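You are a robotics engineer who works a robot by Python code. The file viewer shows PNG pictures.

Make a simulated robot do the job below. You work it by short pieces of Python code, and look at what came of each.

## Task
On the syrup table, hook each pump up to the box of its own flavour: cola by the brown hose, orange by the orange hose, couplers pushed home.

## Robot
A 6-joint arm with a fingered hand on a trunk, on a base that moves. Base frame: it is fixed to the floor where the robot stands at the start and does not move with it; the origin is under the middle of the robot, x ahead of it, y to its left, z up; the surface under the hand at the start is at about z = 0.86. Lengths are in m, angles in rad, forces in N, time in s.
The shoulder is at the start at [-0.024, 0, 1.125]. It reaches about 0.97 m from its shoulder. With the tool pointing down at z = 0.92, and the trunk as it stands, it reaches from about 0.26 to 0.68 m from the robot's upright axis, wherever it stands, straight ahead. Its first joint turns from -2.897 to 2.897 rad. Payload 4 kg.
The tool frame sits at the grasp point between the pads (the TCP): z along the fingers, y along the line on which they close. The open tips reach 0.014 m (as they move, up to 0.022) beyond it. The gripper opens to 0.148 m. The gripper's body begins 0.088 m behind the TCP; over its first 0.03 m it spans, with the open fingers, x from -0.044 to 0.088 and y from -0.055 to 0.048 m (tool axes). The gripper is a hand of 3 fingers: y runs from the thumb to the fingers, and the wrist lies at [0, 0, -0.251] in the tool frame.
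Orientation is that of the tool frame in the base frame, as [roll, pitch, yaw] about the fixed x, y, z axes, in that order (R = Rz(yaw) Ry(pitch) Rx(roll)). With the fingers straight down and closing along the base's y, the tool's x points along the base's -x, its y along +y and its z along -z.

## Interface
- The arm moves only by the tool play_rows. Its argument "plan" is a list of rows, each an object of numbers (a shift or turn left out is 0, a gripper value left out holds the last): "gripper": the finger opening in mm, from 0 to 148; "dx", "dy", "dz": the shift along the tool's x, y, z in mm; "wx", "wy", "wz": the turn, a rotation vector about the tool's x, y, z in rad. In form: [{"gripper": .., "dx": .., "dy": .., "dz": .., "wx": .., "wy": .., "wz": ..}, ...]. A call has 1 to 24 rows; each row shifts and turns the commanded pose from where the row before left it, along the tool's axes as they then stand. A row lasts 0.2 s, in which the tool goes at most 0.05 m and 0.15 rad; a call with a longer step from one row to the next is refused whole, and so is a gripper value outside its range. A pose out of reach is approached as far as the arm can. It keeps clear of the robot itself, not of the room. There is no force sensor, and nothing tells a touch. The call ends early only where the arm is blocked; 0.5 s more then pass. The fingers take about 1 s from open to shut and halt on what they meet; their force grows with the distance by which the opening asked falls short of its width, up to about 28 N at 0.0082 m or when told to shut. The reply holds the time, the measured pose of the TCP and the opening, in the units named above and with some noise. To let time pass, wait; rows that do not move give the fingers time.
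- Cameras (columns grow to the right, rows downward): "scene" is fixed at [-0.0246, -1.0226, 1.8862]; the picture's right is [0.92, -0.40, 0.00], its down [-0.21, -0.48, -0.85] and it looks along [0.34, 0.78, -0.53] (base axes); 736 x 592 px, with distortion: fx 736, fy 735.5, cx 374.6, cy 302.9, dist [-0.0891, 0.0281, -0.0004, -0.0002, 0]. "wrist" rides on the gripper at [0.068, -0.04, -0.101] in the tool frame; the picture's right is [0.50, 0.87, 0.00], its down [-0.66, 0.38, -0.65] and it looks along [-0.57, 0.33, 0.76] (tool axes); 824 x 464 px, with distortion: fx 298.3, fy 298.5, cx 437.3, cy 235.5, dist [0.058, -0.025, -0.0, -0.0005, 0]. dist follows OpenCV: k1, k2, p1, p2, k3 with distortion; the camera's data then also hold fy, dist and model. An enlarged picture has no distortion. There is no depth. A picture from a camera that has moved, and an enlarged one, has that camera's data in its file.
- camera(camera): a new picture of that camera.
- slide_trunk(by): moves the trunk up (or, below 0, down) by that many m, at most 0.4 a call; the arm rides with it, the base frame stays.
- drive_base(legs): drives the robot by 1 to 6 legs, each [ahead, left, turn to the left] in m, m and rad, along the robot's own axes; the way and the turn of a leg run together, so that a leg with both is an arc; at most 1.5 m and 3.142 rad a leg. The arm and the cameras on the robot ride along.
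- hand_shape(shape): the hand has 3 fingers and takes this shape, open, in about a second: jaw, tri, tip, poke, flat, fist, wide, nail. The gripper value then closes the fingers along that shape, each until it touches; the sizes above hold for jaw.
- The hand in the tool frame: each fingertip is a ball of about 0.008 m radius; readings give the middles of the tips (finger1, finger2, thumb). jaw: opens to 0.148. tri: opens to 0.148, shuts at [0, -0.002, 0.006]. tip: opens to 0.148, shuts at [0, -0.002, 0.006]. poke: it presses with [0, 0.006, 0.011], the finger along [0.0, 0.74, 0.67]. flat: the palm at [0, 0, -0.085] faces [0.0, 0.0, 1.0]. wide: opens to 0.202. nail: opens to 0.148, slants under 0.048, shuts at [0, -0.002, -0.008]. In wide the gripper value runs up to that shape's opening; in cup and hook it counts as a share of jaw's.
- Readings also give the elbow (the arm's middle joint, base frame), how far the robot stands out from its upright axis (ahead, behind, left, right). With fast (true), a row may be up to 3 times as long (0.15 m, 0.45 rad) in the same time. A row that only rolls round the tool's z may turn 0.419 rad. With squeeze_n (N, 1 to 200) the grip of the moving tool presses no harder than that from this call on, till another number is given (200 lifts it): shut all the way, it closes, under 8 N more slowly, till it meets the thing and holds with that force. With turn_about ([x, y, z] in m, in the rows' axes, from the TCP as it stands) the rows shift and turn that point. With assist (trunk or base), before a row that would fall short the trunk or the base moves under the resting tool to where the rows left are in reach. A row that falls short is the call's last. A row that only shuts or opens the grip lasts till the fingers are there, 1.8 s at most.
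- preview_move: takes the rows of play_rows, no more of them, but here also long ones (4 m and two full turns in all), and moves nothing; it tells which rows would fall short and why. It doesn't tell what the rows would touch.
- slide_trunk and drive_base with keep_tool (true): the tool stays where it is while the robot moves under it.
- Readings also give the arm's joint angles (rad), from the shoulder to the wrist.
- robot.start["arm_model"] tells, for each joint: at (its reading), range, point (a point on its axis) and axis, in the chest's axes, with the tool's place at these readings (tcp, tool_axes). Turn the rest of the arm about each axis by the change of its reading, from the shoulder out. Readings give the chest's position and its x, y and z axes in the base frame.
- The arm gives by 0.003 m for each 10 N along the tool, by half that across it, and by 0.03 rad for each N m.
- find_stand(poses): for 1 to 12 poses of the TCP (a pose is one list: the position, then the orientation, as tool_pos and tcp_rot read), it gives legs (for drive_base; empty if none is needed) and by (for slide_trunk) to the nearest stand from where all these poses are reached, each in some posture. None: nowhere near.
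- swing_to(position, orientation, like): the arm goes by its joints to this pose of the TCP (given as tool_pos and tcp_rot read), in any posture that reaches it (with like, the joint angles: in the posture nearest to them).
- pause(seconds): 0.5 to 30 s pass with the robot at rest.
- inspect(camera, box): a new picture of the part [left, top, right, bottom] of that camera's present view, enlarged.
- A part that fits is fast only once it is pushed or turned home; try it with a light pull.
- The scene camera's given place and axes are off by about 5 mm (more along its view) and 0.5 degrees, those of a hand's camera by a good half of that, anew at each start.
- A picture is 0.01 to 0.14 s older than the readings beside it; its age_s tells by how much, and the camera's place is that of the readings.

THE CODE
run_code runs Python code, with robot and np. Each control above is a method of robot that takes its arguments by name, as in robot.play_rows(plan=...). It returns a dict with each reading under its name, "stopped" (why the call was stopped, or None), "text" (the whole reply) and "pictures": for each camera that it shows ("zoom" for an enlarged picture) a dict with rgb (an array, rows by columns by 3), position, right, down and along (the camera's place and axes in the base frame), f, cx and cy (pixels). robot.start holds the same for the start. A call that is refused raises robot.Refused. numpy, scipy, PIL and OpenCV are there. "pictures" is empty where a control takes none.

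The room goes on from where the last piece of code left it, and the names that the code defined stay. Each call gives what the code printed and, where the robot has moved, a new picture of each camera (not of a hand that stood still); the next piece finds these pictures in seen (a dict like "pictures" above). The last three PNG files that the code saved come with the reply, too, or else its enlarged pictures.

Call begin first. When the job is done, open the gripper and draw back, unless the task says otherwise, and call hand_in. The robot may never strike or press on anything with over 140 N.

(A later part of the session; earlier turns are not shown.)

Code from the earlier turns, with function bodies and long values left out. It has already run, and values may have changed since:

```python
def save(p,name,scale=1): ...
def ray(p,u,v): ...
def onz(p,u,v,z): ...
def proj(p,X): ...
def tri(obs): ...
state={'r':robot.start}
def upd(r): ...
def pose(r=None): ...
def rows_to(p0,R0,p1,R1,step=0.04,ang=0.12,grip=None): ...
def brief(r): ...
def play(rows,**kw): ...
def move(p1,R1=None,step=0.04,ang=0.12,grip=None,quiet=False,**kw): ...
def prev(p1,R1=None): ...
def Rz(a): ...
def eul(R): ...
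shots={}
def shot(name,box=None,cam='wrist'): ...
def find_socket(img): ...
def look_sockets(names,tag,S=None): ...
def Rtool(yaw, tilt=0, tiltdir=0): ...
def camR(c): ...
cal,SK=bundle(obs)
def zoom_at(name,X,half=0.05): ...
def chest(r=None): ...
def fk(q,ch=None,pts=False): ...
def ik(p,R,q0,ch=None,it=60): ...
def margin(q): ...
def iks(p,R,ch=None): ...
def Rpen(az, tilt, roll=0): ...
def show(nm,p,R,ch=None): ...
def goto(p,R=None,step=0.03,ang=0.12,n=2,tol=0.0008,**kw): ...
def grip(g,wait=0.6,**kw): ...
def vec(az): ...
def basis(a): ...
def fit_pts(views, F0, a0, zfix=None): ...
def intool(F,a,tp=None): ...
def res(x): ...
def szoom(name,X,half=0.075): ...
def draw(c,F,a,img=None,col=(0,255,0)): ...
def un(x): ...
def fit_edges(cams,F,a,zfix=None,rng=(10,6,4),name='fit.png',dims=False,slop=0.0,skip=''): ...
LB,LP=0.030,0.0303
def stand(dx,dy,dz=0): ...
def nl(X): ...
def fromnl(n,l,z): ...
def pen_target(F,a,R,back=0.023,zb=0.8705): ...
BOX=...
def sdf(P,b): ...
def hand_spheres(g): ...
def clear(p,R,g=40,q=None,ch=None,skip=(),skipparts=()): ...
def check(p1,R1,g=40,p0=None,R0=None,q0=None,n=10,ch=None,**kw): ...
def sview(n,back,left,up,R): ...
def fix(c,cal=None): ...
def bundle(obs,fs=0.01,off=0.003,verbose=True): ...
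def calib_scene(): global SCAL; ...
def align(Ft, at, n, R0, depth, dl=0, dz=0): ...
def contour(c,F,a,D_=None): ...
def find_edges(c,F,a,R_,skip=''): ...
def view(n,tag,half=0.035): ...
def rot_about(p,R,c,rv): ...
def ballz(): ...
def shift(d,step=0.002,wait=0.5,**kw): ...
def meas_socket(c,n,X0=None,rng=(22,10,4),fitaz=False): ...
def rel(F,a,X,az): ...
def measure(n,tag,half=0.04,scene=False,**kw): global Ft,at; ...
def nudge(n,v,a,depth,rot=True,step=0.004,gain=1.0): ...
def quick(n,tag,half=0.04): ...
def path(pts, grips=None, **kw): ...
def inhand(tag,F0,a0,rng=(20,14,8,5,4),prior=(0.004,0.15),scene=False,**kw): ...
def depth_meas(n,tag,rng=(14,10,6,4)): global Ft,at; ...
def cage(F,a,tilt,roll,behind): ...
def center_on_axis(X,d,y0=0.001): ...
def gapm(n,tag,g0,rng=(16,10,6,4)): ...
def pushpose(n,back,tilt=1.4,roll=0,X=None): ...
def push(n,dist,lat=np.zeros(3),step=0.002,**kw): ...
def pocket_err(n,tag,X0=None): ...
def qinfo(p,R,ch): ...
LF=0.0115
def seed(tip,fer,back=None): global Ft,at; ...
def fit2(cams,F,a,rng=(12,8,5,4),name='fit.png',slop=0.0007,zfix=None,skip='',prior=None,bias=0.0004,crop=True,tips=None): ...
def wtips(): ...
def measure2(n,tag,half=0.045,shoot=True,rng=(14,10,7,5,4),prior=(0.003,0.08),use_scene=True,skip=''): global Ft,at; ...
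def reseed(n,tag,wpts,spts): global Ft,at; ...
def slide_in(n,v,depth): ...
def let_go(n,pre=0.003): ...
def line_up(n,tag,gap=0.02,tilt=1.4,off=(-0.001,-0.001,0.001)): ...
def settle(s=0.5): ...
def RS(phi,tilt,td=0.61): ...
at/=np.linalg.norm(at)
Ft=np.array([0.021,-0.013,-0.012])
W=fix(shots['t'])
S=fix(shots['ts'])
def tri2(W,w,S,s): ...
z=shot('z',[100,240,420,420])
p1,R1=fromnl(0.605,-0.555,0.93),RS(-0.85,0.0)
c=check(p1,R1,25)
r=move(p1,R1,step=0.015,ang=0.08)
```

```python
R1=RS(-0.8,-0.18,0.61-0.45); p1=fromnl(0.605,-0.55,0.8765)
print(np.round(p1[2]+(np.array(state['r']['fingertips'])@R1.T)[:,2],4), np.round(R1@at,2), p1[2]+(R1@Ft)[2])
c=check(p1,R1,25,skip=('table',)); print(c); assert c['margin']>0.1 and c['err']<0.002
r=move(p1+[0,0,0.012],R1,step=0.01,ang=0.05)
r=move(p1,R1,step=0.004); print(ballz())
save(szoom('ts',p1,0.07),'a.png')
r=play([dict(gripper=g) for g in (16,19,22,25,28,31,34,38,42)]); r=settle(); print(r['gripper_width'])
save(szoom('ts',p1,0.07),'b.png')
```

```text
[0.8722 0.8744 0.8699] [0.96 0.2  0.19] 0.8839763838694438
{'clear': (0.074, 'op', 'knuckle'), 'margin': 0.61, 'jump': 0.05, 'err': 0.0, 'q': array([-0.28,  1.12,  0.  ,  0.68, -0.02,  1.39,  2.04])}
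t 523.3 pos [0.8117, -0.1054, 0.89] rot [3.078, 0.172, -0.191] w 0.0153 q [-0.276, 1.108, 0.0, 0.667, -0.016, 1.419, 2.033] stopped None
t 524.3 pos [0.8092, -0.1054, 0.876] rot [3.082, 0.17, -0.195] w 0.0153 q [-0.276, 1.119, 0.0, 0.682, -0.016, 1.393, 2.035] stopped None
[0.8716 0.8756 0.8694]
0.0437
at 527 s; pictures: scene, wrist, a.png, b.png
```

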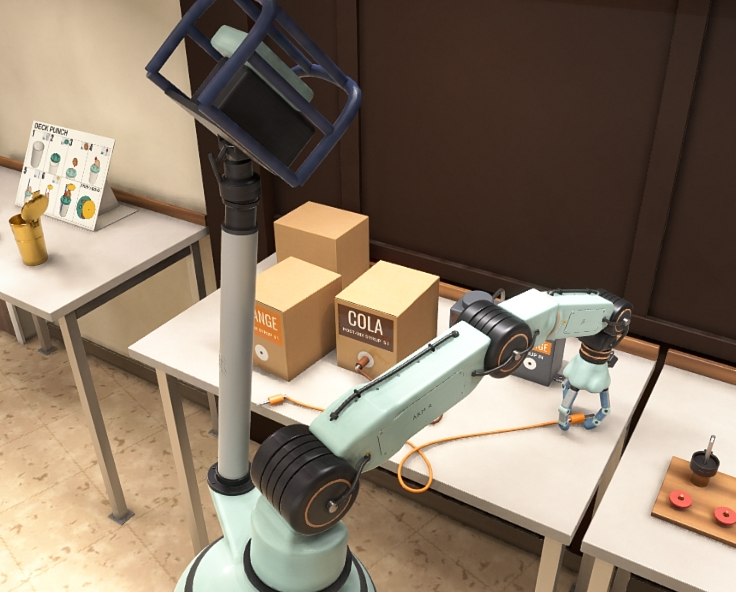

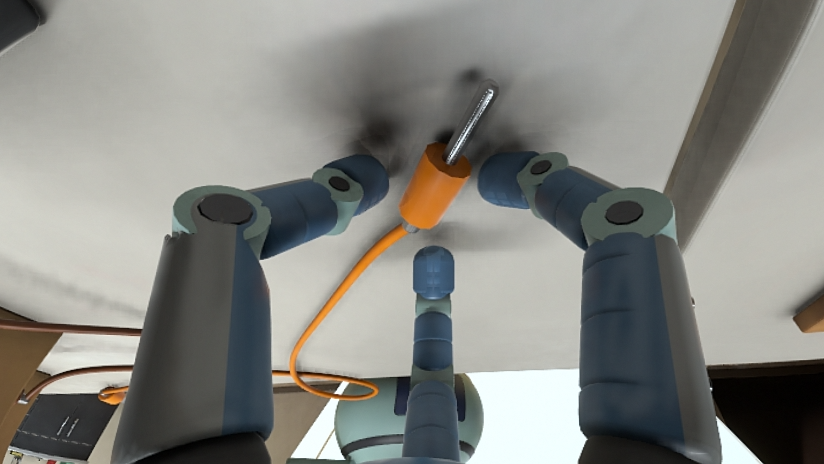

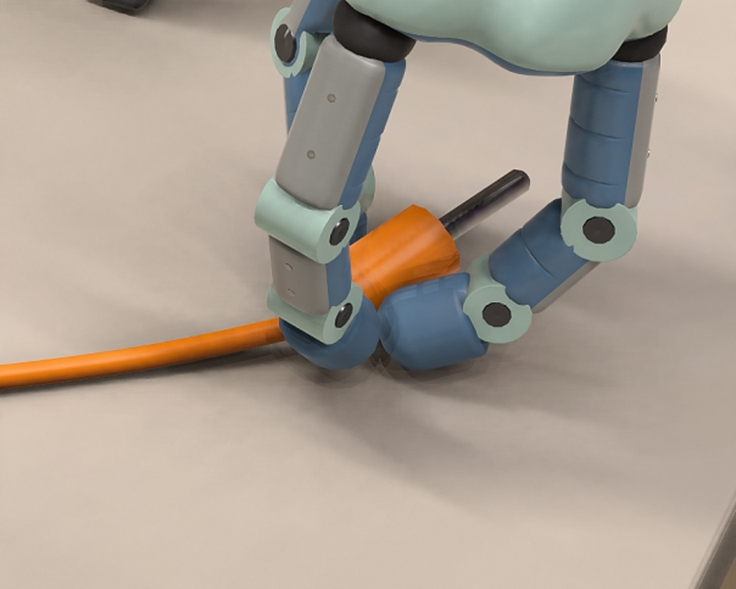

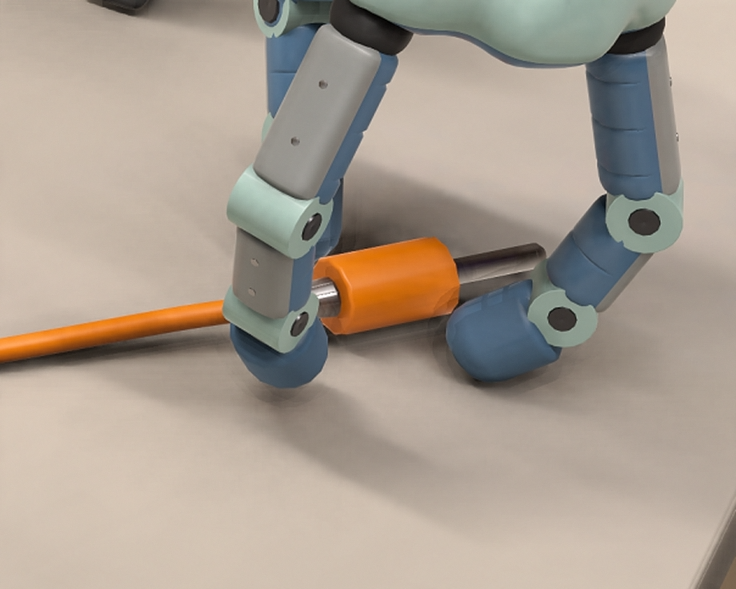

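```python
p,R=pose()
r=move(p+[0,0,0.03],R,step=0.008)
p1,R1=fromnl(0.55,-0.52,1.0),RS(-0.6,0); print(check(p1,R1,44)); r=move(p1,R1,step=0.025)
shot('oA1'); save(shots['oA1'],'a.png')
p1,R1=fromnl(0.36,-0.36,1.13),RS(0.9,0); print(check(p1,R1,44)); r=move(p1,R1,step=0.03,ang=0.14)
r=upd(robot.drive_base(legs=[[-0.2,0.287,0]])); brief(r); print(r['robot x, y, heading'],nl(pose()[0]))
p1,R1=fromnl(0.31,0.02,1.08),RS(2.6,0); print(check(p1,R1,44)); r=move(p1,R1,step=0.03,ang=0.14); r=settle()
save(shot('t'),'b.png',2)
save(szoom('ts',fromnl(0.42,-0.2,0.92),0.33),'c.png',1.5)
```

```text
t 528.6 pos [0.8111, -0.1041, 0.9079] rot [3.08, 0.169, -0.193] w 0.0428 q [-0.278, 1.086, 0.0, 0.663, -0.016, 1.445, 2.035] stopped None
{'clear': (0.041, 'table', 'tip'), 'margin': 0.62, 'jump': 0.11, 'err': 0.0, 'q': array([-0.31,  0.6 ,  0.  ,  1.34, -0.05,  1.08,  1.88])}
t 530.1 pos [0.749, -0.1111, 0.9978] rot [3.136, 0.002, 0.003] w 0.0428 q [-0.312, 0.6, 0.0, 1.342, -0.051, 1.077, 1.899] stopped None
{'clear': (0.12, 'op', 'cam'), 'margin': 0.58, 'jump': 0.13, 'err': 0.0, 'q': array([-0.6 , -0.08,  0.  ,  1.99, -0.08,  1.12,  0.69])}
t 532.8 pos [0.5014, -0.0906, 1.1285] rot [3.137, 0.0, 1.512] w 0.0428 q [-0.6, -0.075, 0.0, 1.991, -0.086, 1.115, 0.688] stopped None
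t 536.0 pos [0.3029, 0.2007, 1.1296] rot [-3.141, 0.001, 1.51] w 0.0428 q [-0.599, -0.073, 0.0, 1.99, -0.082, 1.117, 0.689] stopped None
[0.0023, 0.0068, 0.001] [ 0.363 -0.009  1.13 ]
{'clear': (0.065, 'ob', 'dist'), 'margin': 0.33, 'jump': 0.16, 'err': 0.0, 'q': array([-0.68, -0.14,  0.  ,  2.24, -0.1 ,  0.95, -0.91])}
t 538.9 pos [0.2421, 0.1947, 1.0808] rot [3.138, 0.008, -3.073] w 0.0428 q [-0.682, -0.152, 0.0, 2.238, -0.103, 0.948, -0.904] stopped None
at 539 s; pictures: scene, wrist, a.png, b.png, c.png
```

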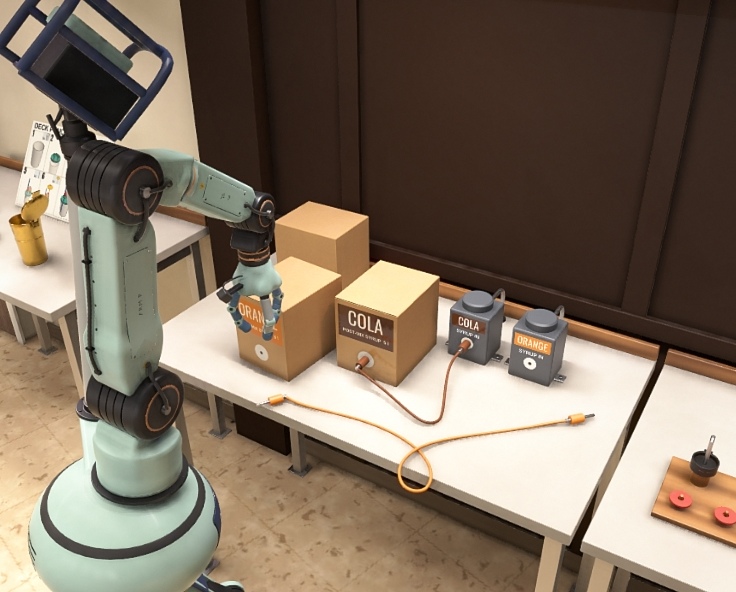

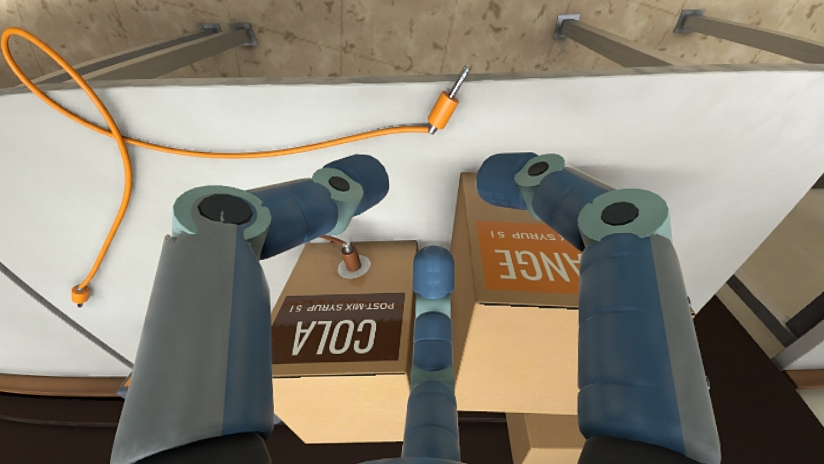

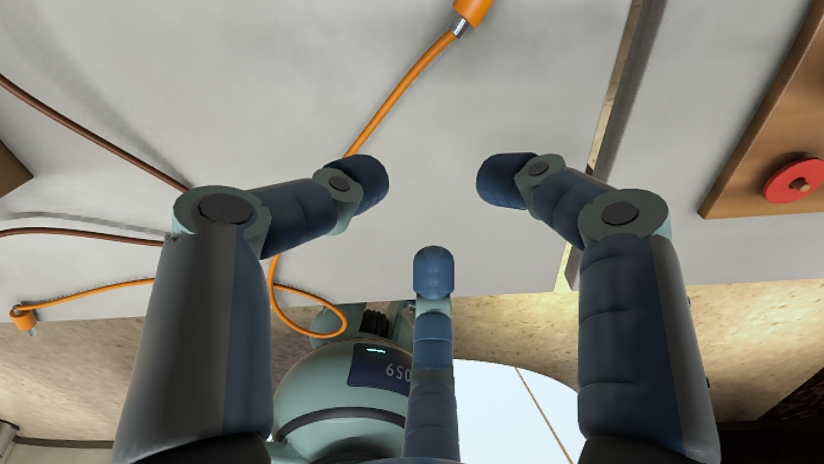

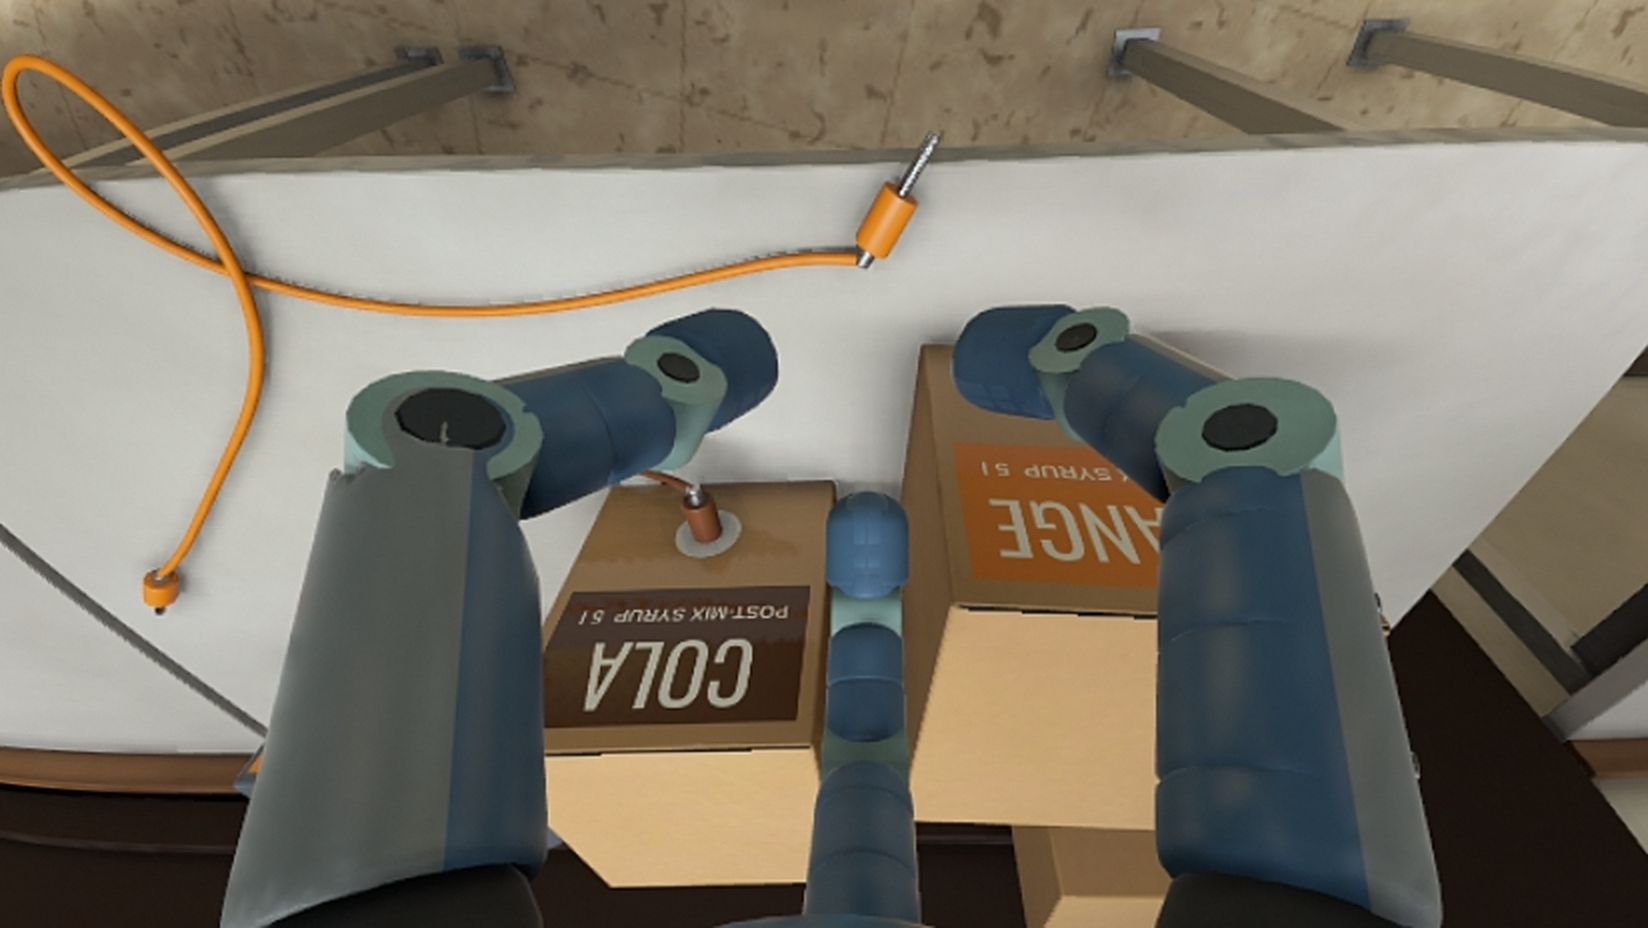

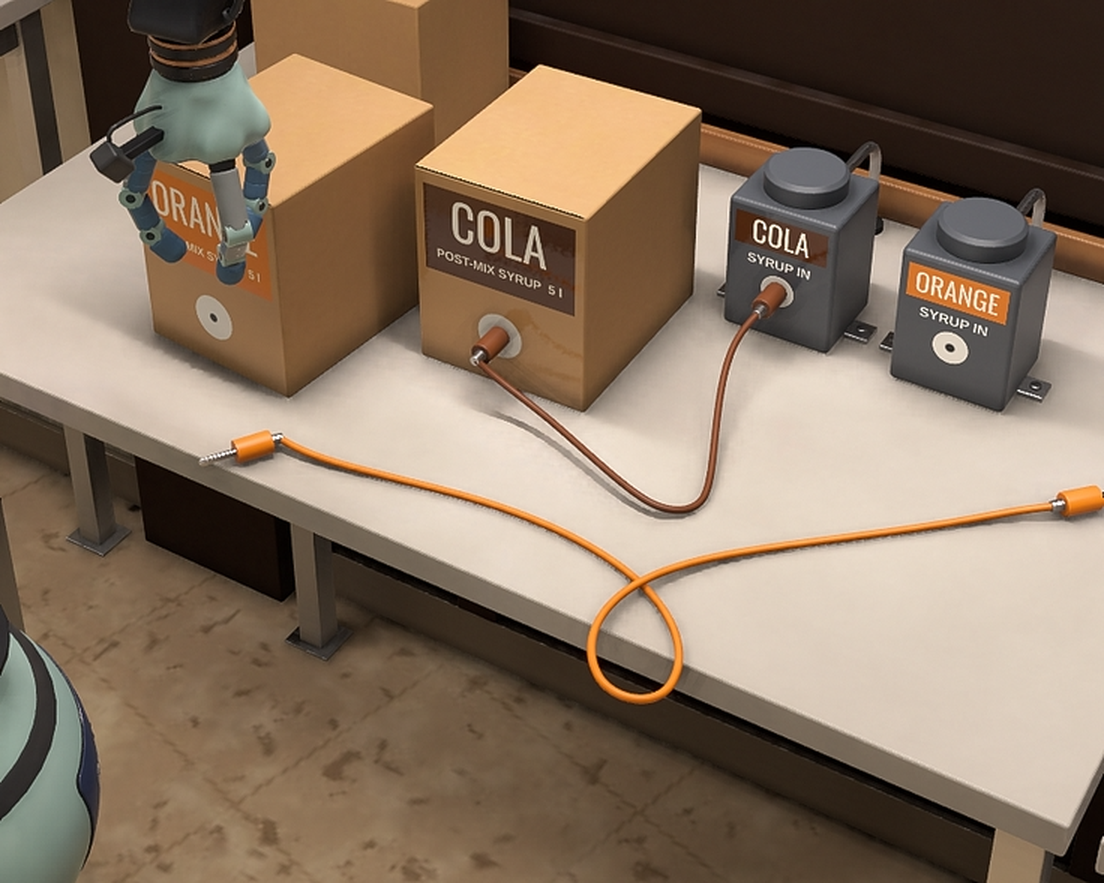

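```python
W=fix(shots['t'])
tip=onz(W,466,68,0.8703); fer=onz(W,432,132,0.8703); a=(tip-fer)/np.linalg.norm(tip-fer); F=fer+a*(LB+LF)
print(nl(F),np.arctan2(a[1],a[0])-0.61,np.linalg.norm(tip-fer))
A=zoom_at('b1',F,0.05); Bz=szoom('b1s',F,0.06)
FB,aB=fit2([A,Bz],F,a,zfix=0.8703,prior=(0.004,0.1))
azB=np.arctan2(aB[1],aB[0]); print(FB,nl(FB),aB,azB)
RB=Rtool(azB-np.pi); tgt=FB-aB*0.015+RB@np.array([0,0.004,0]); tgt[2]=0.876
print(tgt,nl(tgt),check(tgt+[0,0,0.03],RB,42),check(tgt,RB,42,skip=('table',)))
```

```text
[0.321 0.034 0.87 ] -3.652765318968568 0.0667606392735616
fit F [0.2457 0.2124 0.8703] az -3.076 el 0.0 sd [0.5 0.6 0.5] [0.003 0.011] cost 13.2 n [97, 18] nuis [[0.5, -0.4, -0.3, -0.1, -0.2, -0.0, -0.2, 0.0, -0.3], [-0.4, 0.4, 0.4, -0.4, 0.0, -0.4, -0.1, 0.1, 0.0]]
[0.24569398 0.21236142 0.87031861] [0.323 0.033 0.87 ] [-9.97843224e-01 -6.56411574e-02  3.71588031e-04] -3.0759042613439727
[0.26039906 0.21733741 0.876     ] [0.338 0.029 0.876] {'clear': (0.022, 'ob', 'knuckle'), 'margin': 0.23, 'jump': 0.05, 'err': 0.0, 'q': array([-0.66,  0.28,  0.  ,  2.33, -0.2 ,  0.43, -0.81])} {'clear': (0.022, 'ob', 'knuckle'), 'margin': 0.22, 'jump': 0.06, 'err': 0.0, 'q': array([-0.65,  0.37,  0.  ,  2.34, -0.24,  0.34, -0.76])}
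at 539 s; pictures: fit.png
```

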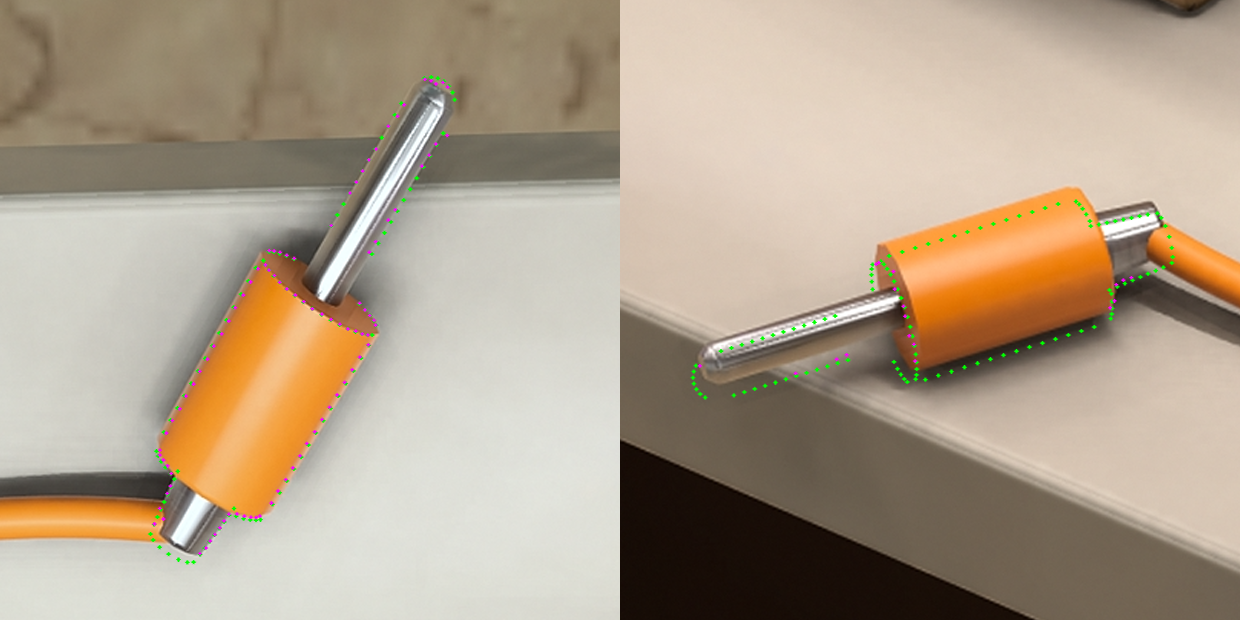

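```python
r=upd(robot.drive_base(legs=[[-0.07,-0.049,0]])); brief(r); print(r['robot x, y, heading'])
h=tgt+[0,0,0.03]
c=check(h,RB,42); print(c); assert c['clear'][0]>0.015 and c['margin']>0.1
goto(h,RB,step=0.02,n=1)
A=zoom_at('b2',FB,0.05)
FB,aB=fit2([A],FB,aB,zfix=0.8703,prior=(0.004,0.1),rng=(20,12,8,5,4))
intool(FB,aB); azB=np.arctan2(aB[1],aB[0])
```

```text
t 540.8 pos [0.1718, 0.1464, 1.0806] rot [3.141, 0.004, -3.076] w 0.0428 q [-0.681, -0.148, 0.0, 2.238, -0.103, 0.949, -0.902] stopped None
[-0.0664, -0.0445, 0.001]
{'clear': (0.022, 'ob', 'knuckle'), 'margin': 0.34, 'jump': 0.06, 'err': 0.0, 'q': array([-0.65,  0.43,  0.  ,  2.04, -0.15,  0.57, -0.87])}
t 545.1 pos [0.2606, 0.2184, 0.905] rot [3.141, 0.0, -3.078] w 0.0428 q [-0.651, 0.428, 0.0, 2.047, -0.15, 0.565, -0.866] stopped None
fit F [0.2451 0.2106 0.8701] az -3.078 el 0.015 sd [0.7 0.7 0.5] [0.004 0.013] cost 14.5 n [94] nuis [[-0.0, -0.1, -0.3, 0.0, 0.1, 0.1, -0.1, 0.1, -0.1]]
in tool: face [16.  -6.8 34.9] axis [ 1.     0.    -0.015] tip [46.3 -6.8 34.4]
at 545 s; pictures: scene, wrist, fit.png
```

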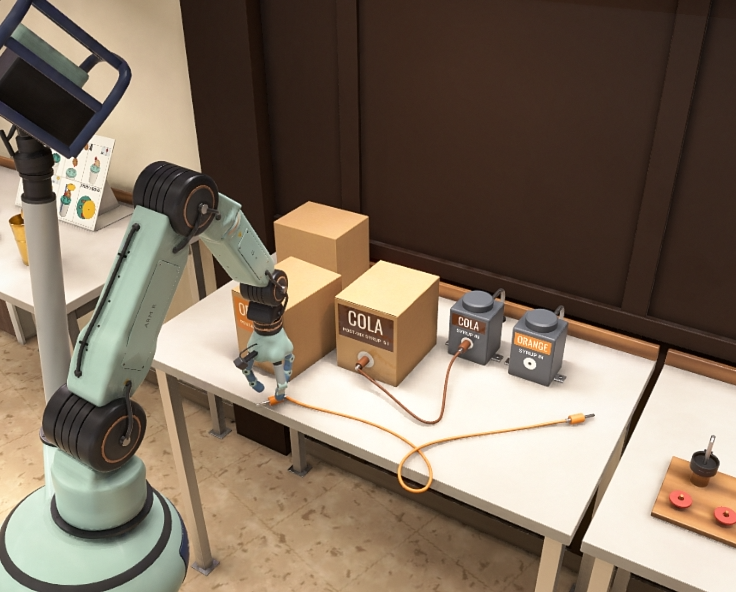

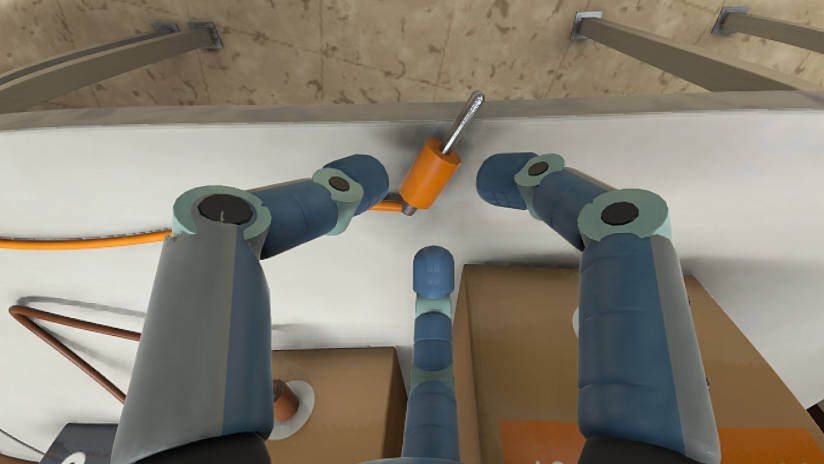

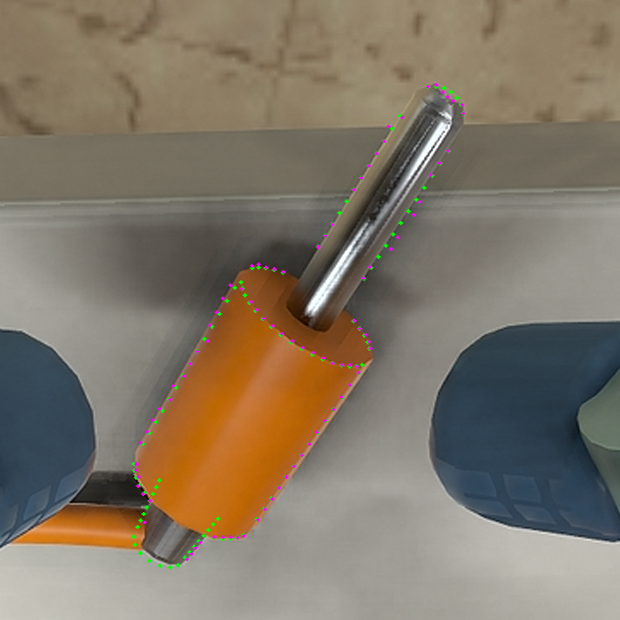

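```python
aB[2]=0; RB=Rtool(azB-np.pi); tgt=FB-aB*0.015+RB@np.array([0,0.0045,0]); tgt[2]=0.8765
goto(tgt,RB,step=0.006,n=1); print(ballz())
save(shot('t'),'a.png')
grip(0,0.5,squeeze_n=10)
save(shot('t'),'b.png')
r=shift([0,0,0.012],step=0.004); brief(r); print(r['fingertips'])
```

```text
t 547.9 pos [0.2607, 0.2159, 0.8769] rot [3.141, 0.0, -3.078] w 0.0428 q [-0.639, 0.489, 0.0, 2.058, -0.166, 0.494, -0.857] stopped None
[0.8714 0.8707 0.8712]
grip 0 w 0.025 [[19.0, 10.2, 4.1], [-19.5, 11.1, 5.7], [-0.2, -16.2, 5.3]]
t 552.0 pos [0.2603, 0.216, 0.8877] rot [3.141, 0.0, -3.078] w 0.025 q [-0.642, 0.464, 0.0, 2.056, -0.159, 0.52, -0.86] stopped None
[[0.019, 0.0102, 0.0041], [-0.0195, 0.0111, 0.0057], [-0.0002, -0.0162, 0.0053]]
at 552 s; pictures: scene, wrist, a.png, b.png
```

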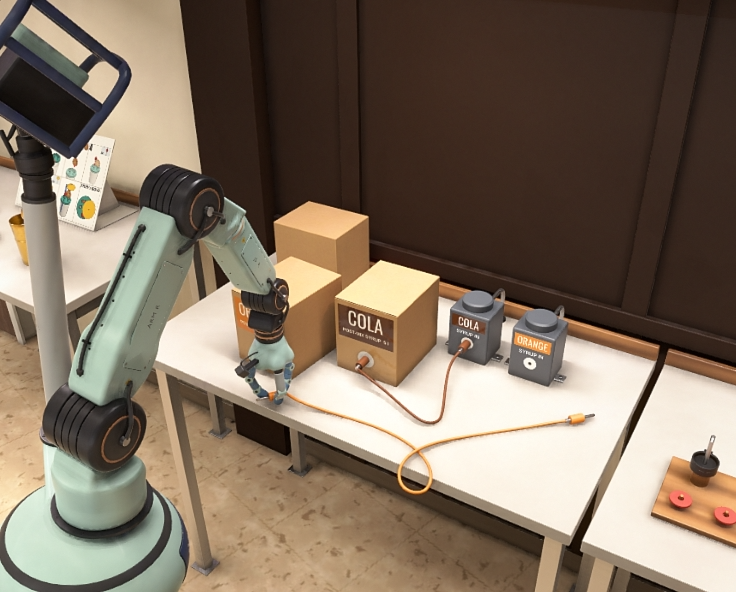

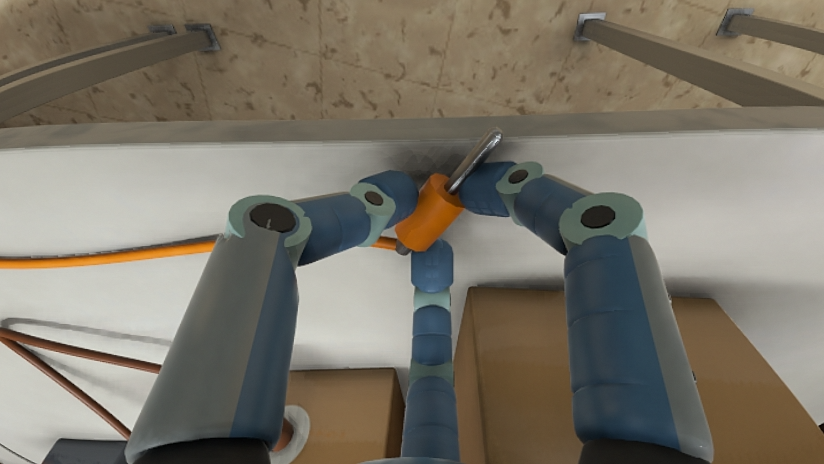

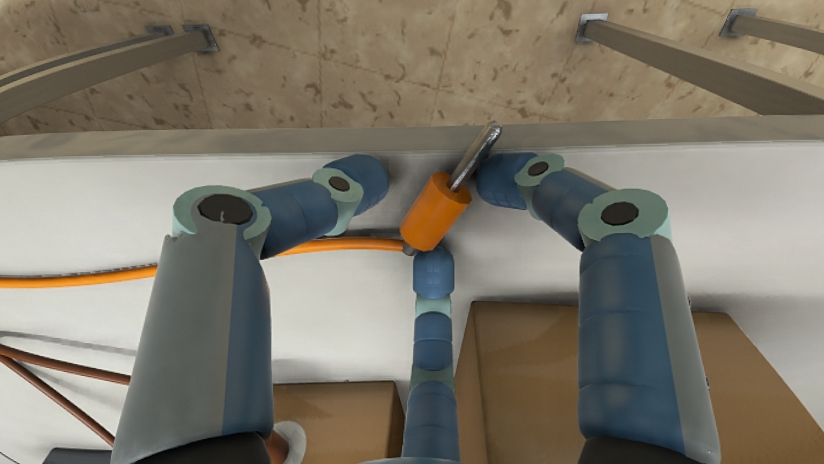

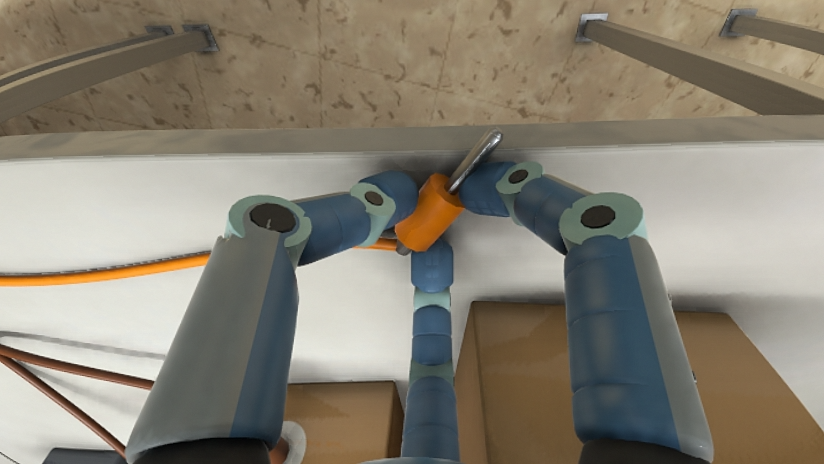

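```python
def chest_at(n_,l_):
    b=fromnl(n_,l_,0); x,y,_=state['r']['robot x, y, heading']; return stand(b[0]-x,b[1]-y)
for (n_,l_,az) in [(0.385,-0.02,0.7),(0.39,-0.035,0.7),(0.39,-0.035,0.4),(0.385,-0.02,0.4),(0.39,-0.04,0.9)]:
    C=fromnl(n_,l_,0.8703); a=vec(0.61+az); F=C+a*0.015
    R1=RS(az,0); p1=C+R1@np.array([0,0.004,0]); p1[2]=0.8765
    c=check(p1,R1,42,skip=('table',))
    Rg=Rpen(0.61+az,0.75); tg=pen_target(F,a,Rg,0.02,0.871); ch=chest_at(-0.12,0.2)
    qs=[q for q in iks(tg,Rg,ch) if q[5]>0]
    print((n_,l_,az),c['clear'],c['margin'],[(np.round(q,2).tolist(),round(margin(q),2),clear(tg,Rg,34,q,ch,skip=('table',))) for q in qs])
for st in [(-0.12,0.2),(-0.15,0.25),(-0.1,0.33),(-0.2,0.33),(-0.15,0.4)]:
    ch=chest_at(*st); p1,R1=pushpose('ob',0.07); p2,R2=pushpose('ob',0.04)
    print(st,qinfo(p1,R1,ch),qinfo(p2,R2,ch))
```

```text
(0.385, -0.02, 0.7) (-0.025, 'ob', 'cam') 0.53 [([0.11, 0.73, 0.0, 1.72, 1.16, 0.84, 0.78], np.float64(0.85), (0.049, 'ob', 'dist'))]
(0.39, -0.035, 0.7) (-0.011, 'ob', 'cam') 0.53 [([0.12, 0.76, 0.0, 1.66, 1.13, 0.86, 0.82], np.float64(0.9), (0.063, 'ob', 'dist'))]
(0.39, -0.035, 0.4) (-0.015, 'ob', 'cam') 0.53 [([0.09, 0.68, 0.0, 1.86, 1.47, 0.67, 0.73], np.float64(0.71), (0.067, 'ob', 'dist'))]
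(0.385, -0.02, 0.4) (-0.025, 'ob', 'cam') 0.53 [([0.08, 0.66, 0.0, 1.91, 1.53, 0.66, 0.68], np.float64(0.66), (0.053, 'ob', 'dist'))]
(0.39, -0.04, 0.9) (-0.009, 'ob', 'cam') 0.53 [([0.13, 0.83, 0.0, 1.5, 0.95, 1.02, 0.84], np.float64(0.99), (0.066, 'ob', 'dist'))]
(-0.12, 0.2) [([-0.36, 0.9, 0.0, 2.53, 2.99, 1.79, -0.11], -0.13)] [([-0.37, 0.87, 0.0, 2.45, 3.01, 1.69, -0.09], -0.15)]
(-0.15, 0.25) [([-0.22, 0.86, 0.0, 2.41, 2.86, 1.64, -0.1], 0.0)] [([-0.25, 0.85, 0.0, 2.33, 2.89, 1.56, -0.08], -0.02)]
(-0.1, 0.33) [([0.09, 0.85, 0.0, 2.42, 2.54, 1.62, -0.14], 0.15)] [([0.04, 0.85, 0.0, 2.35, 2.6, 1.56, -0.09], 0.22)]
(-0.2, 0.33) [([-0.08, 0.85, 0.0, 2.19, 2.71, 1.42, -0.02], 0.15)] [([-0.11, 0.86, 0.0, 2.1, 2.74, 1.35, 0.01], 0.13)]
(-0.15, 0.4) [([0.15, 0.85, 0.0, 2.18, 2.48, 1.42, 0.01], 0.38)] [([0.1, 0.86, 0.0, 2.1, 2.52, 1.37, 0.04], 0.34)]
at 552 s; pictures: none, as the robot has not moved
```

```python
p,R=pose(); q=state['r']['joint angles']
for (n_,l_,az,tilt,td) in [(0.39,-0.04,0.5,0.35,0.61+0.5),(0.39,-0.05,0.5,0.3,0.61+0.7),(0.39,-0.04,0.3,0.35,0.61+0.5),(0.385,-0.05,0.4,0.3,0.61+0.5),(0.39,-0.06,0.4,0.25,0.61+0.6)]:
    pm,Rm=fromnl(0.355,-0.03,0.895),RS(2.0,tilt,td); pm2,Rm2=fromnl(0.355,-0.05,0.895),RS(az,tilt,td); p1=fromnl(n_,l_,0.882)
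    c1=check(pm,Rm,25,skip=('table',)); c2=check(pm2,Rm2,25,pm,Rm,c1['q'],skip=('table',)); c3=check(p1,Rm2,42,pm2,Rm2,c2['q'],skip=('table',))
    print((n_,l_,az,tilt),[(c['clear'],c['margin'],c['jump']) for c in (c1,c2,c3)],c3['q'],np.round(0.882+(np.array(state['r']['fingertips'])@Rm2.T)[:,2],4))
```

```text
(0.39, -0.04, 0.5, 0.35) [((0.032, 'ob', 'knuckle'), 0.35, 0.19), ((0.047, 'ob', 'cam'), 0.35, 0.15), ((0.02, 'ob', 'cam'), 0.38, 0.01)] [-0.38  0.48  0.    2.09  0.78  0.26  0.09] [0.8847 0.87   0.877 ]
(0.39, -0.05, 0.5, 0.3) [((0.032, 'ob', 'knuckle'), 0.42, 0.11), ((0.044, 'ob', 'cam'), 0.42, 0.15), ((0.031, 'ob', 'cam'), 0.45, 0.01)] [-0.36  0.5   0.    2.01  0.56  0.38  0.3 ] [0.883  0.8703 0.8778]
(0.39, -0.04, 0.3, 0.35) [((0.032, 'ob', 'knuckle'), 0.35, 0.19), ((0.046, 'ob', 'cam'), 0.35, 0.17), ((0.028, 'ob', 'cam'), 0.38, 0.01)] [-0.38  0.48  0.    2.09  0.78  0.26  0.29] [0.8838 0.8693 0.8781]
(0.385, -0.05, 0.4, 0.3) [((0.032, 'ob', 'knuckle'), 0.38, 0.13), ((0.041, 'ob', 'cam'), 0.38, 0.15), ((0.03, 'ob', 'cam'), 0.41, 0.01)] [-0.38  0.48  0.    2.07  0.56  0.29  0.4 ] [0.8834 0.8705 0.8774]
(0.39, -0.06, 0.4, 0.25) [((0.032, 'ob', 'knuckle'), 0.43, 0.08), ((0.036, 'ob', 'cam'), 0.43, 0.15), ((0.035, 'ob', 'cam'), 0.45, 0.01)] [-0.37  0.5   0.    2.    0.39  0.38  0.57] [0.8821 0.8712 0.8776]
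at 552 s; pictures: none, as the robot has not moved
```

```python
tilt,td,az=0.3,1.31,0.62
pm,Rm=fromnl(0.355,-0.03,0.895),RS(2.0,tilt,td); pm2,Rm2=fromnl(0.36,-0.05,0.895),RS(az,tilt,td); p1=fromnl(0.39,-0.05,0.8825)
r=move(pm,Rm,step=0.01,ang=0.08); print(r['fingertips'])
r=move(pm2,Rm2,step=0.01,ang=0.1); print(r['fingertips'])
print(check(p1,Rm2,42,skip=('table',)))
r=move(p1+[0,0,0.008],Rm2,step=0.008); r=settle(); print(ballz())
save(szoom('ts',fromnl(0.42,-0.2,0.92),0.25),'c.png',1.5)
```

```text
t 554.3 pos [0.3083, 0.1784, 0.895] rot [2.851, -0.077, 2.621] w 0.0263 q [-0.38, 0.41, 0.0, 2.15, 0.62, 0.335, -1.244] stopped None
[[0.019, 0.0102, 0.0041], [-0.0197, 0.012, 0.0048], [0.0001, -0.0154, 0.0052]]
t 557.6 pos [0.3241, 0.166, 0.8951] rot [-3.115, -0.3, 1.226] w 0.0265 q [-0.337, 0.428, 0.0, 2.112, 0.602, 0.37, 0.117] stopped None
[[0.019, 0.0102, 0.0041], [-0.0201, 0.011, 0.0049], [0.0003, -0.0166, 0.0046]]
{'clear': (0.028, 'ob', 'cam'), 'margin': 0.46, 'jump': 0.01, 'err': 0.0, 'q': array([-0.36,  0.5 ,  0.  ,  2.02,  0.56,  0.38,  0.18])}
t 558.8 pos [0.3474, 0.1815, 0.8913] rot [-3.115, -0.298, 1.228] w 0.0265 q [-0.354, 0.482, 0.0, 2.018, 0.541, 0.398, 0.195] stopped None
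[0.8926 0.8803 0.8873]
at 559 s; pictures: scene, wrist, c.png
```

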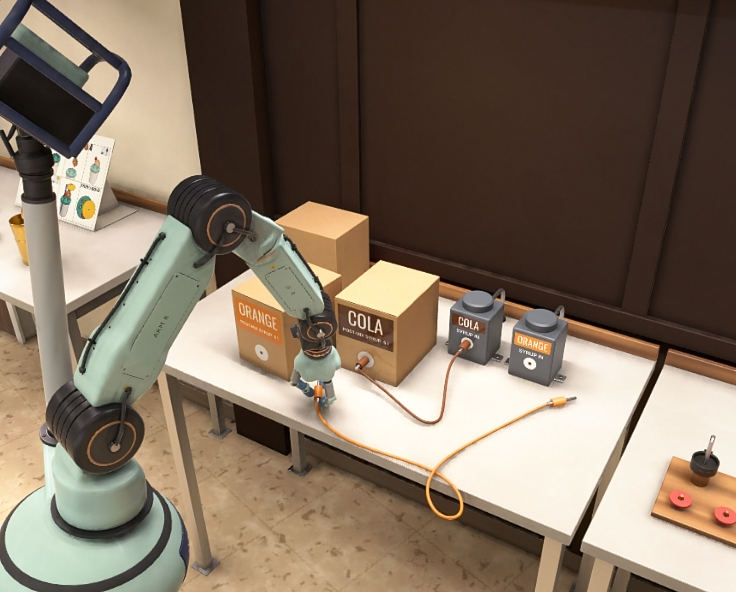

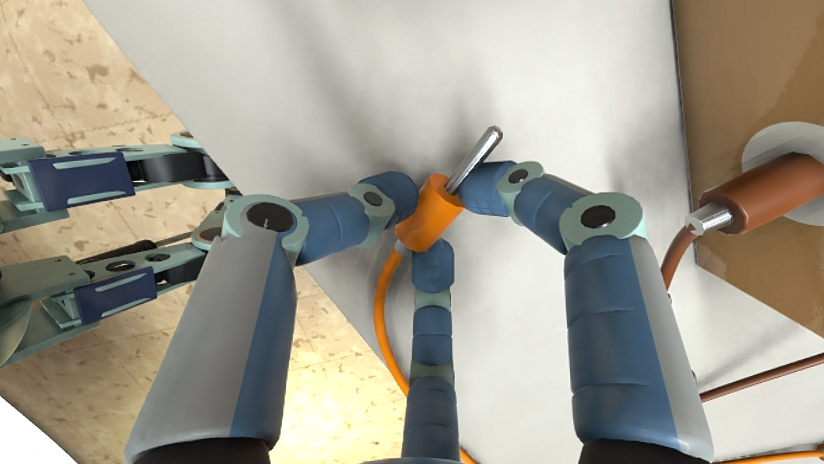

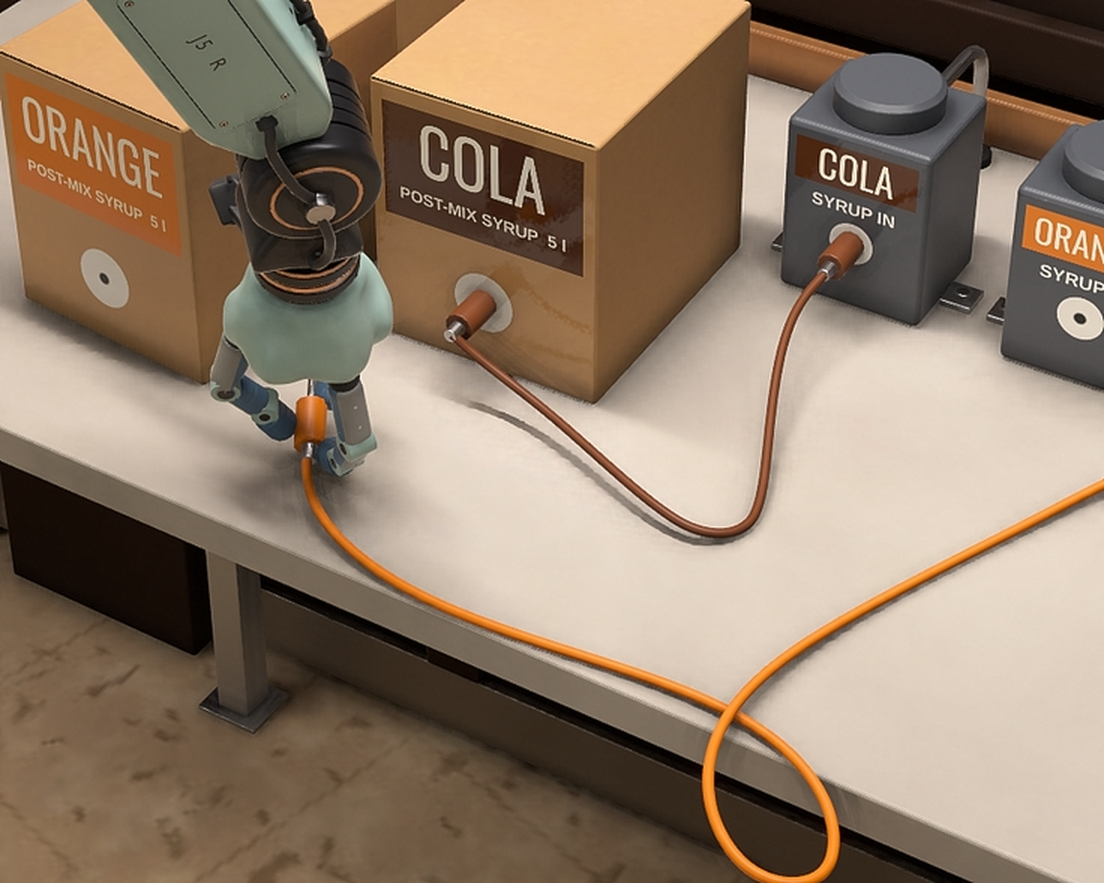

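```python
S=fix(shots['ts'])
print([nl(onz(S,u/1.5,v/1.5,0.864)).tolist() for u,v in [(340,540),(430,600),(600,662),(730,712),(900,590)]])
S0_=fix(shot('sc',cam='scene')); print(nl(onz(S0_,559,402,0.87)),nl(onz(S0_,576,398,0.87)))
BOX['cbc']=(SK['cb'][:2]-vec(SK['cb'][3])[:2]*0.044,0.617,0.044,0.011,0.924)
for (n_,l_,az,tilt,td) in [(0.42,-0.04,0.9,0.5,1.5),(0.43,-0.04,0.8,0.5,1.5),(0.42,-0.05,0.9,0.45,1.6),(0.43,-0.03,0.7,0.55,1.5),(0.42,-0.035,1.1,0.55,1.6)]:
    R1=RS(az,tilt,td); p1=fromnl(n_,l_,0.886); c=check(p1,R1,42,skip=('table',))
    C=fromnl(n_,l_,0.8703); a=vec(0.61+az); F=C+a*0.015
    Rg=Rpen(0.61+az,0.75); tg=pen_target(F,a,Rg,0.02,0.871); ch=chest_at(-0.15,0.3)
    qs=[q for q in iks(tg,Rg,ch) if q[5]>0]
    print((n_,l_,az,tilt),c['clear'],c['margin'],np.round(0.886+(np.array(state['r']['fingertips'])@R1.T)[:,2],4),[(round(margin(q),2),clear(tg,Rg,34,q,ch,skip=('table',))) for q in qs])
```

```text
[[0.336, -0.109, 0.864], [0.321, -0.181, 0.864], [0.328, -0.287, 0.864], [0.332, -0.365, 0.864], [0.466, -0.401, 0.864]]
[ 0.653 -0.501  0.87 ] [ 0.685 -0.529  0.87 ]
(0.42, -0.04, 0.9, 0.5) (0.029, 'ob', 'cam') 0.55 [0.8916 0.8721 0.882 ] [(np.float64(0.72), (0.032, 'cbc', 'dist'))]
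(0.43, -0.04, 0.8, 0.5) (0.026, 'cbc', 'knuckle') 0.56 [0.891  0.8716 0.8828] [(np.float64(0.82), (0.026, 'cbc', 'dist'))]
(0.42, -0.05, 0.9, 0.45) (0.026, 'cbc', 'knuckle') 0.56 [0.8901 0.8725 0.8826] [(np.float64(0.68), (0.032, 'cbc', 'dist'))]
(0.43, -0.03, 0.7, 0.55) (0.028, 'ob', 'cam') 0.56 [0.8913 0.8704 0.8839] [(np.float64(0.95), (0.031, 'cbc', 'dist'))]
(0.42, -0.035, 1.1, 0.55) (0.029, 'ob', 'cam') 0.55 [0.893  0.872  0.8813] [(np.float64(0.34), (0.027, 'cbc', 'dist'))]
at 559 s; pictures: none, as the robot has not moved
```

```python
R1=RS(0.8,0.53,1.5); p1=fromnl(0.432,-0.028,0.893); c=check(p1,R1,42,skip=('table',)); print(c); assert c['clear'][0]>0.015
r=move(p1,R1,step=0.008,ang=0.05); r=settle(); print(ballz(),r['fingertips'])
save(szoom('ts',fromnl(0.45,-0.25,0.9),0.3),'c.png',1.5)
```

```text
{'clear': (0.026, 'ob', 'cam'), 'margin': 0.56, 'jump': 0.07, 'err': 0.0, 'q': array([-0.31,  0.57,  0.  ,  1.92,  0.99,  0.55, -0.41])}
t 561.1 pos [0.3701, 0.2247, 0.8931] rot [-3.088, -0.526, 1.393] w 0.0254 q [-0.305, 0.569, 0.0, 1.918, 0.986, 0.548, -0.405] stopped None
[0.8978 0.8784 0.8901] [[0.0179, 0.0099, 0.0046], [-0.0201, 0.011, 0.0049], [0.0003, -0.0166, 0.0046]]
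at 562 s; pictures: scene, wrist, c.png
```

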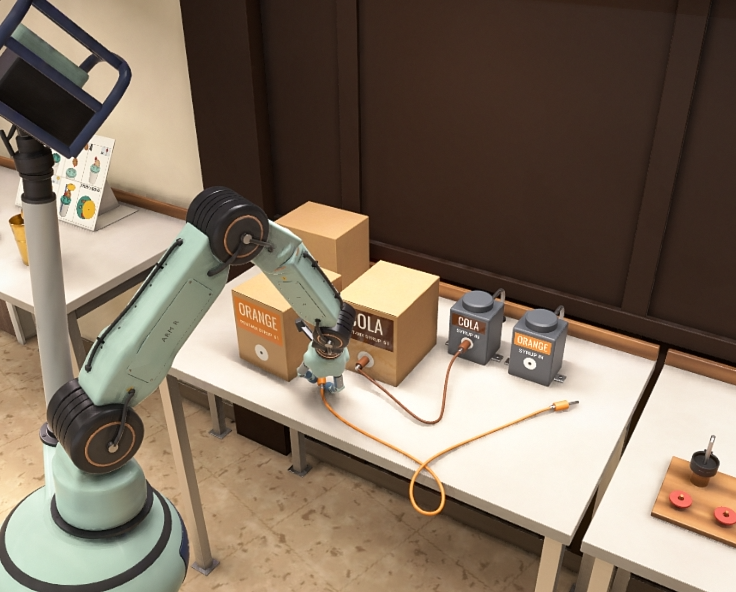

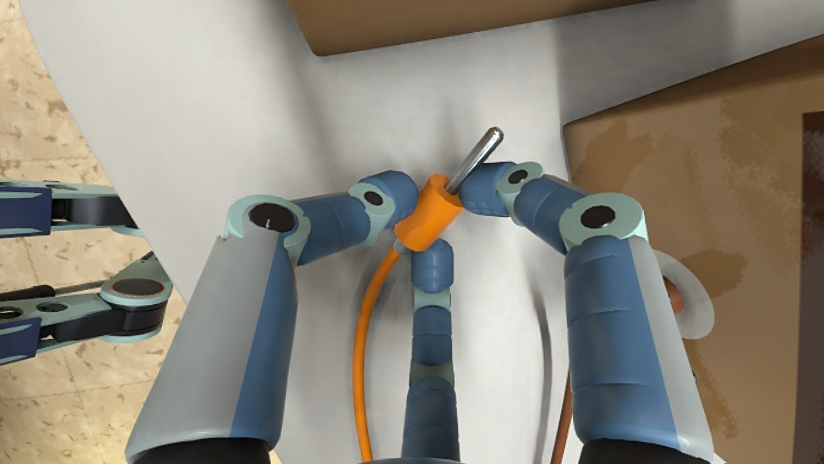

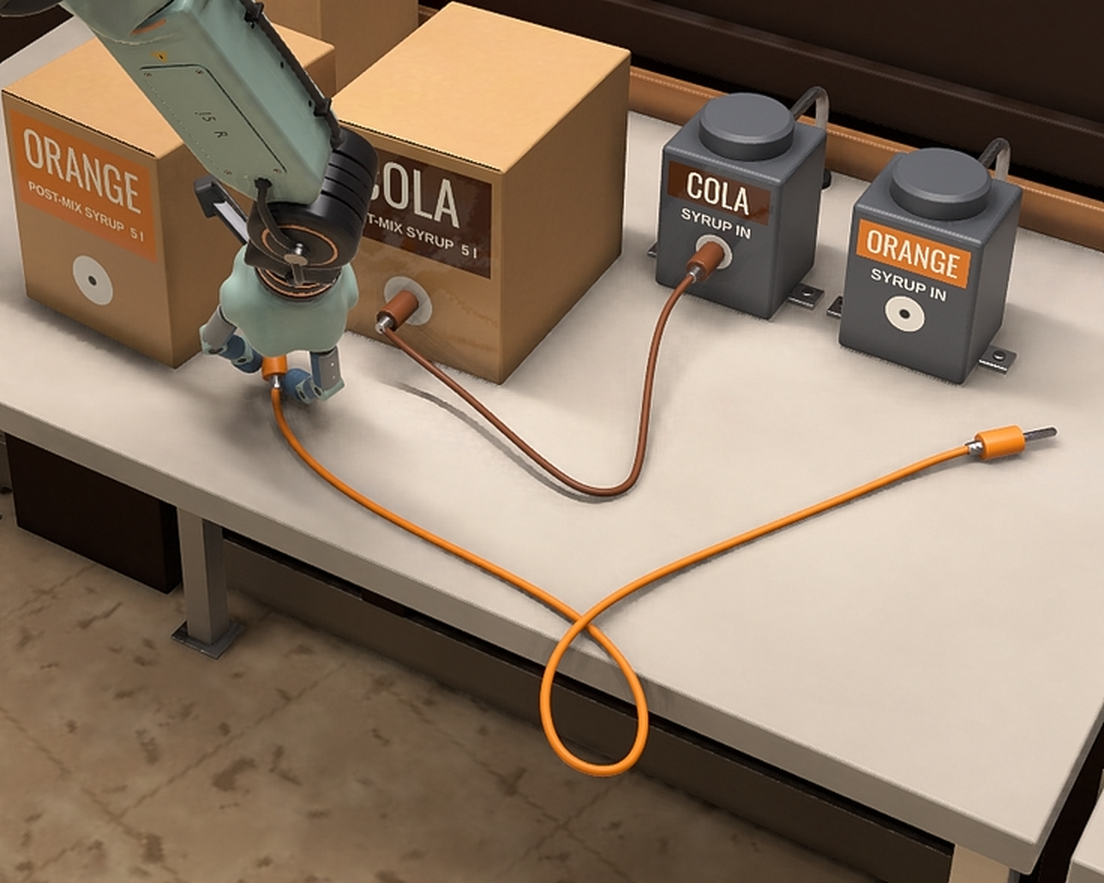

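```python
r=shift([0,0,-0.0065],step=0.002); print(ballz())
r=play([dict(gripper=g) for g in (20,23,26,28,30,32,34,36,38,41)]); r=settle(); print(r['gripper_width'],ballz())
save(shot('t'),'a.png')
save(szoom('ts',fromnl(0.45,-0.25,0.9),0.3),'c.png',1.5)
```

```text
[0.8898 0.8709 0.8826]
0.0414 [0.8925 0.8681 0.8823]
at 566 s; pictures: scene, wrist, a.png, c.png
```

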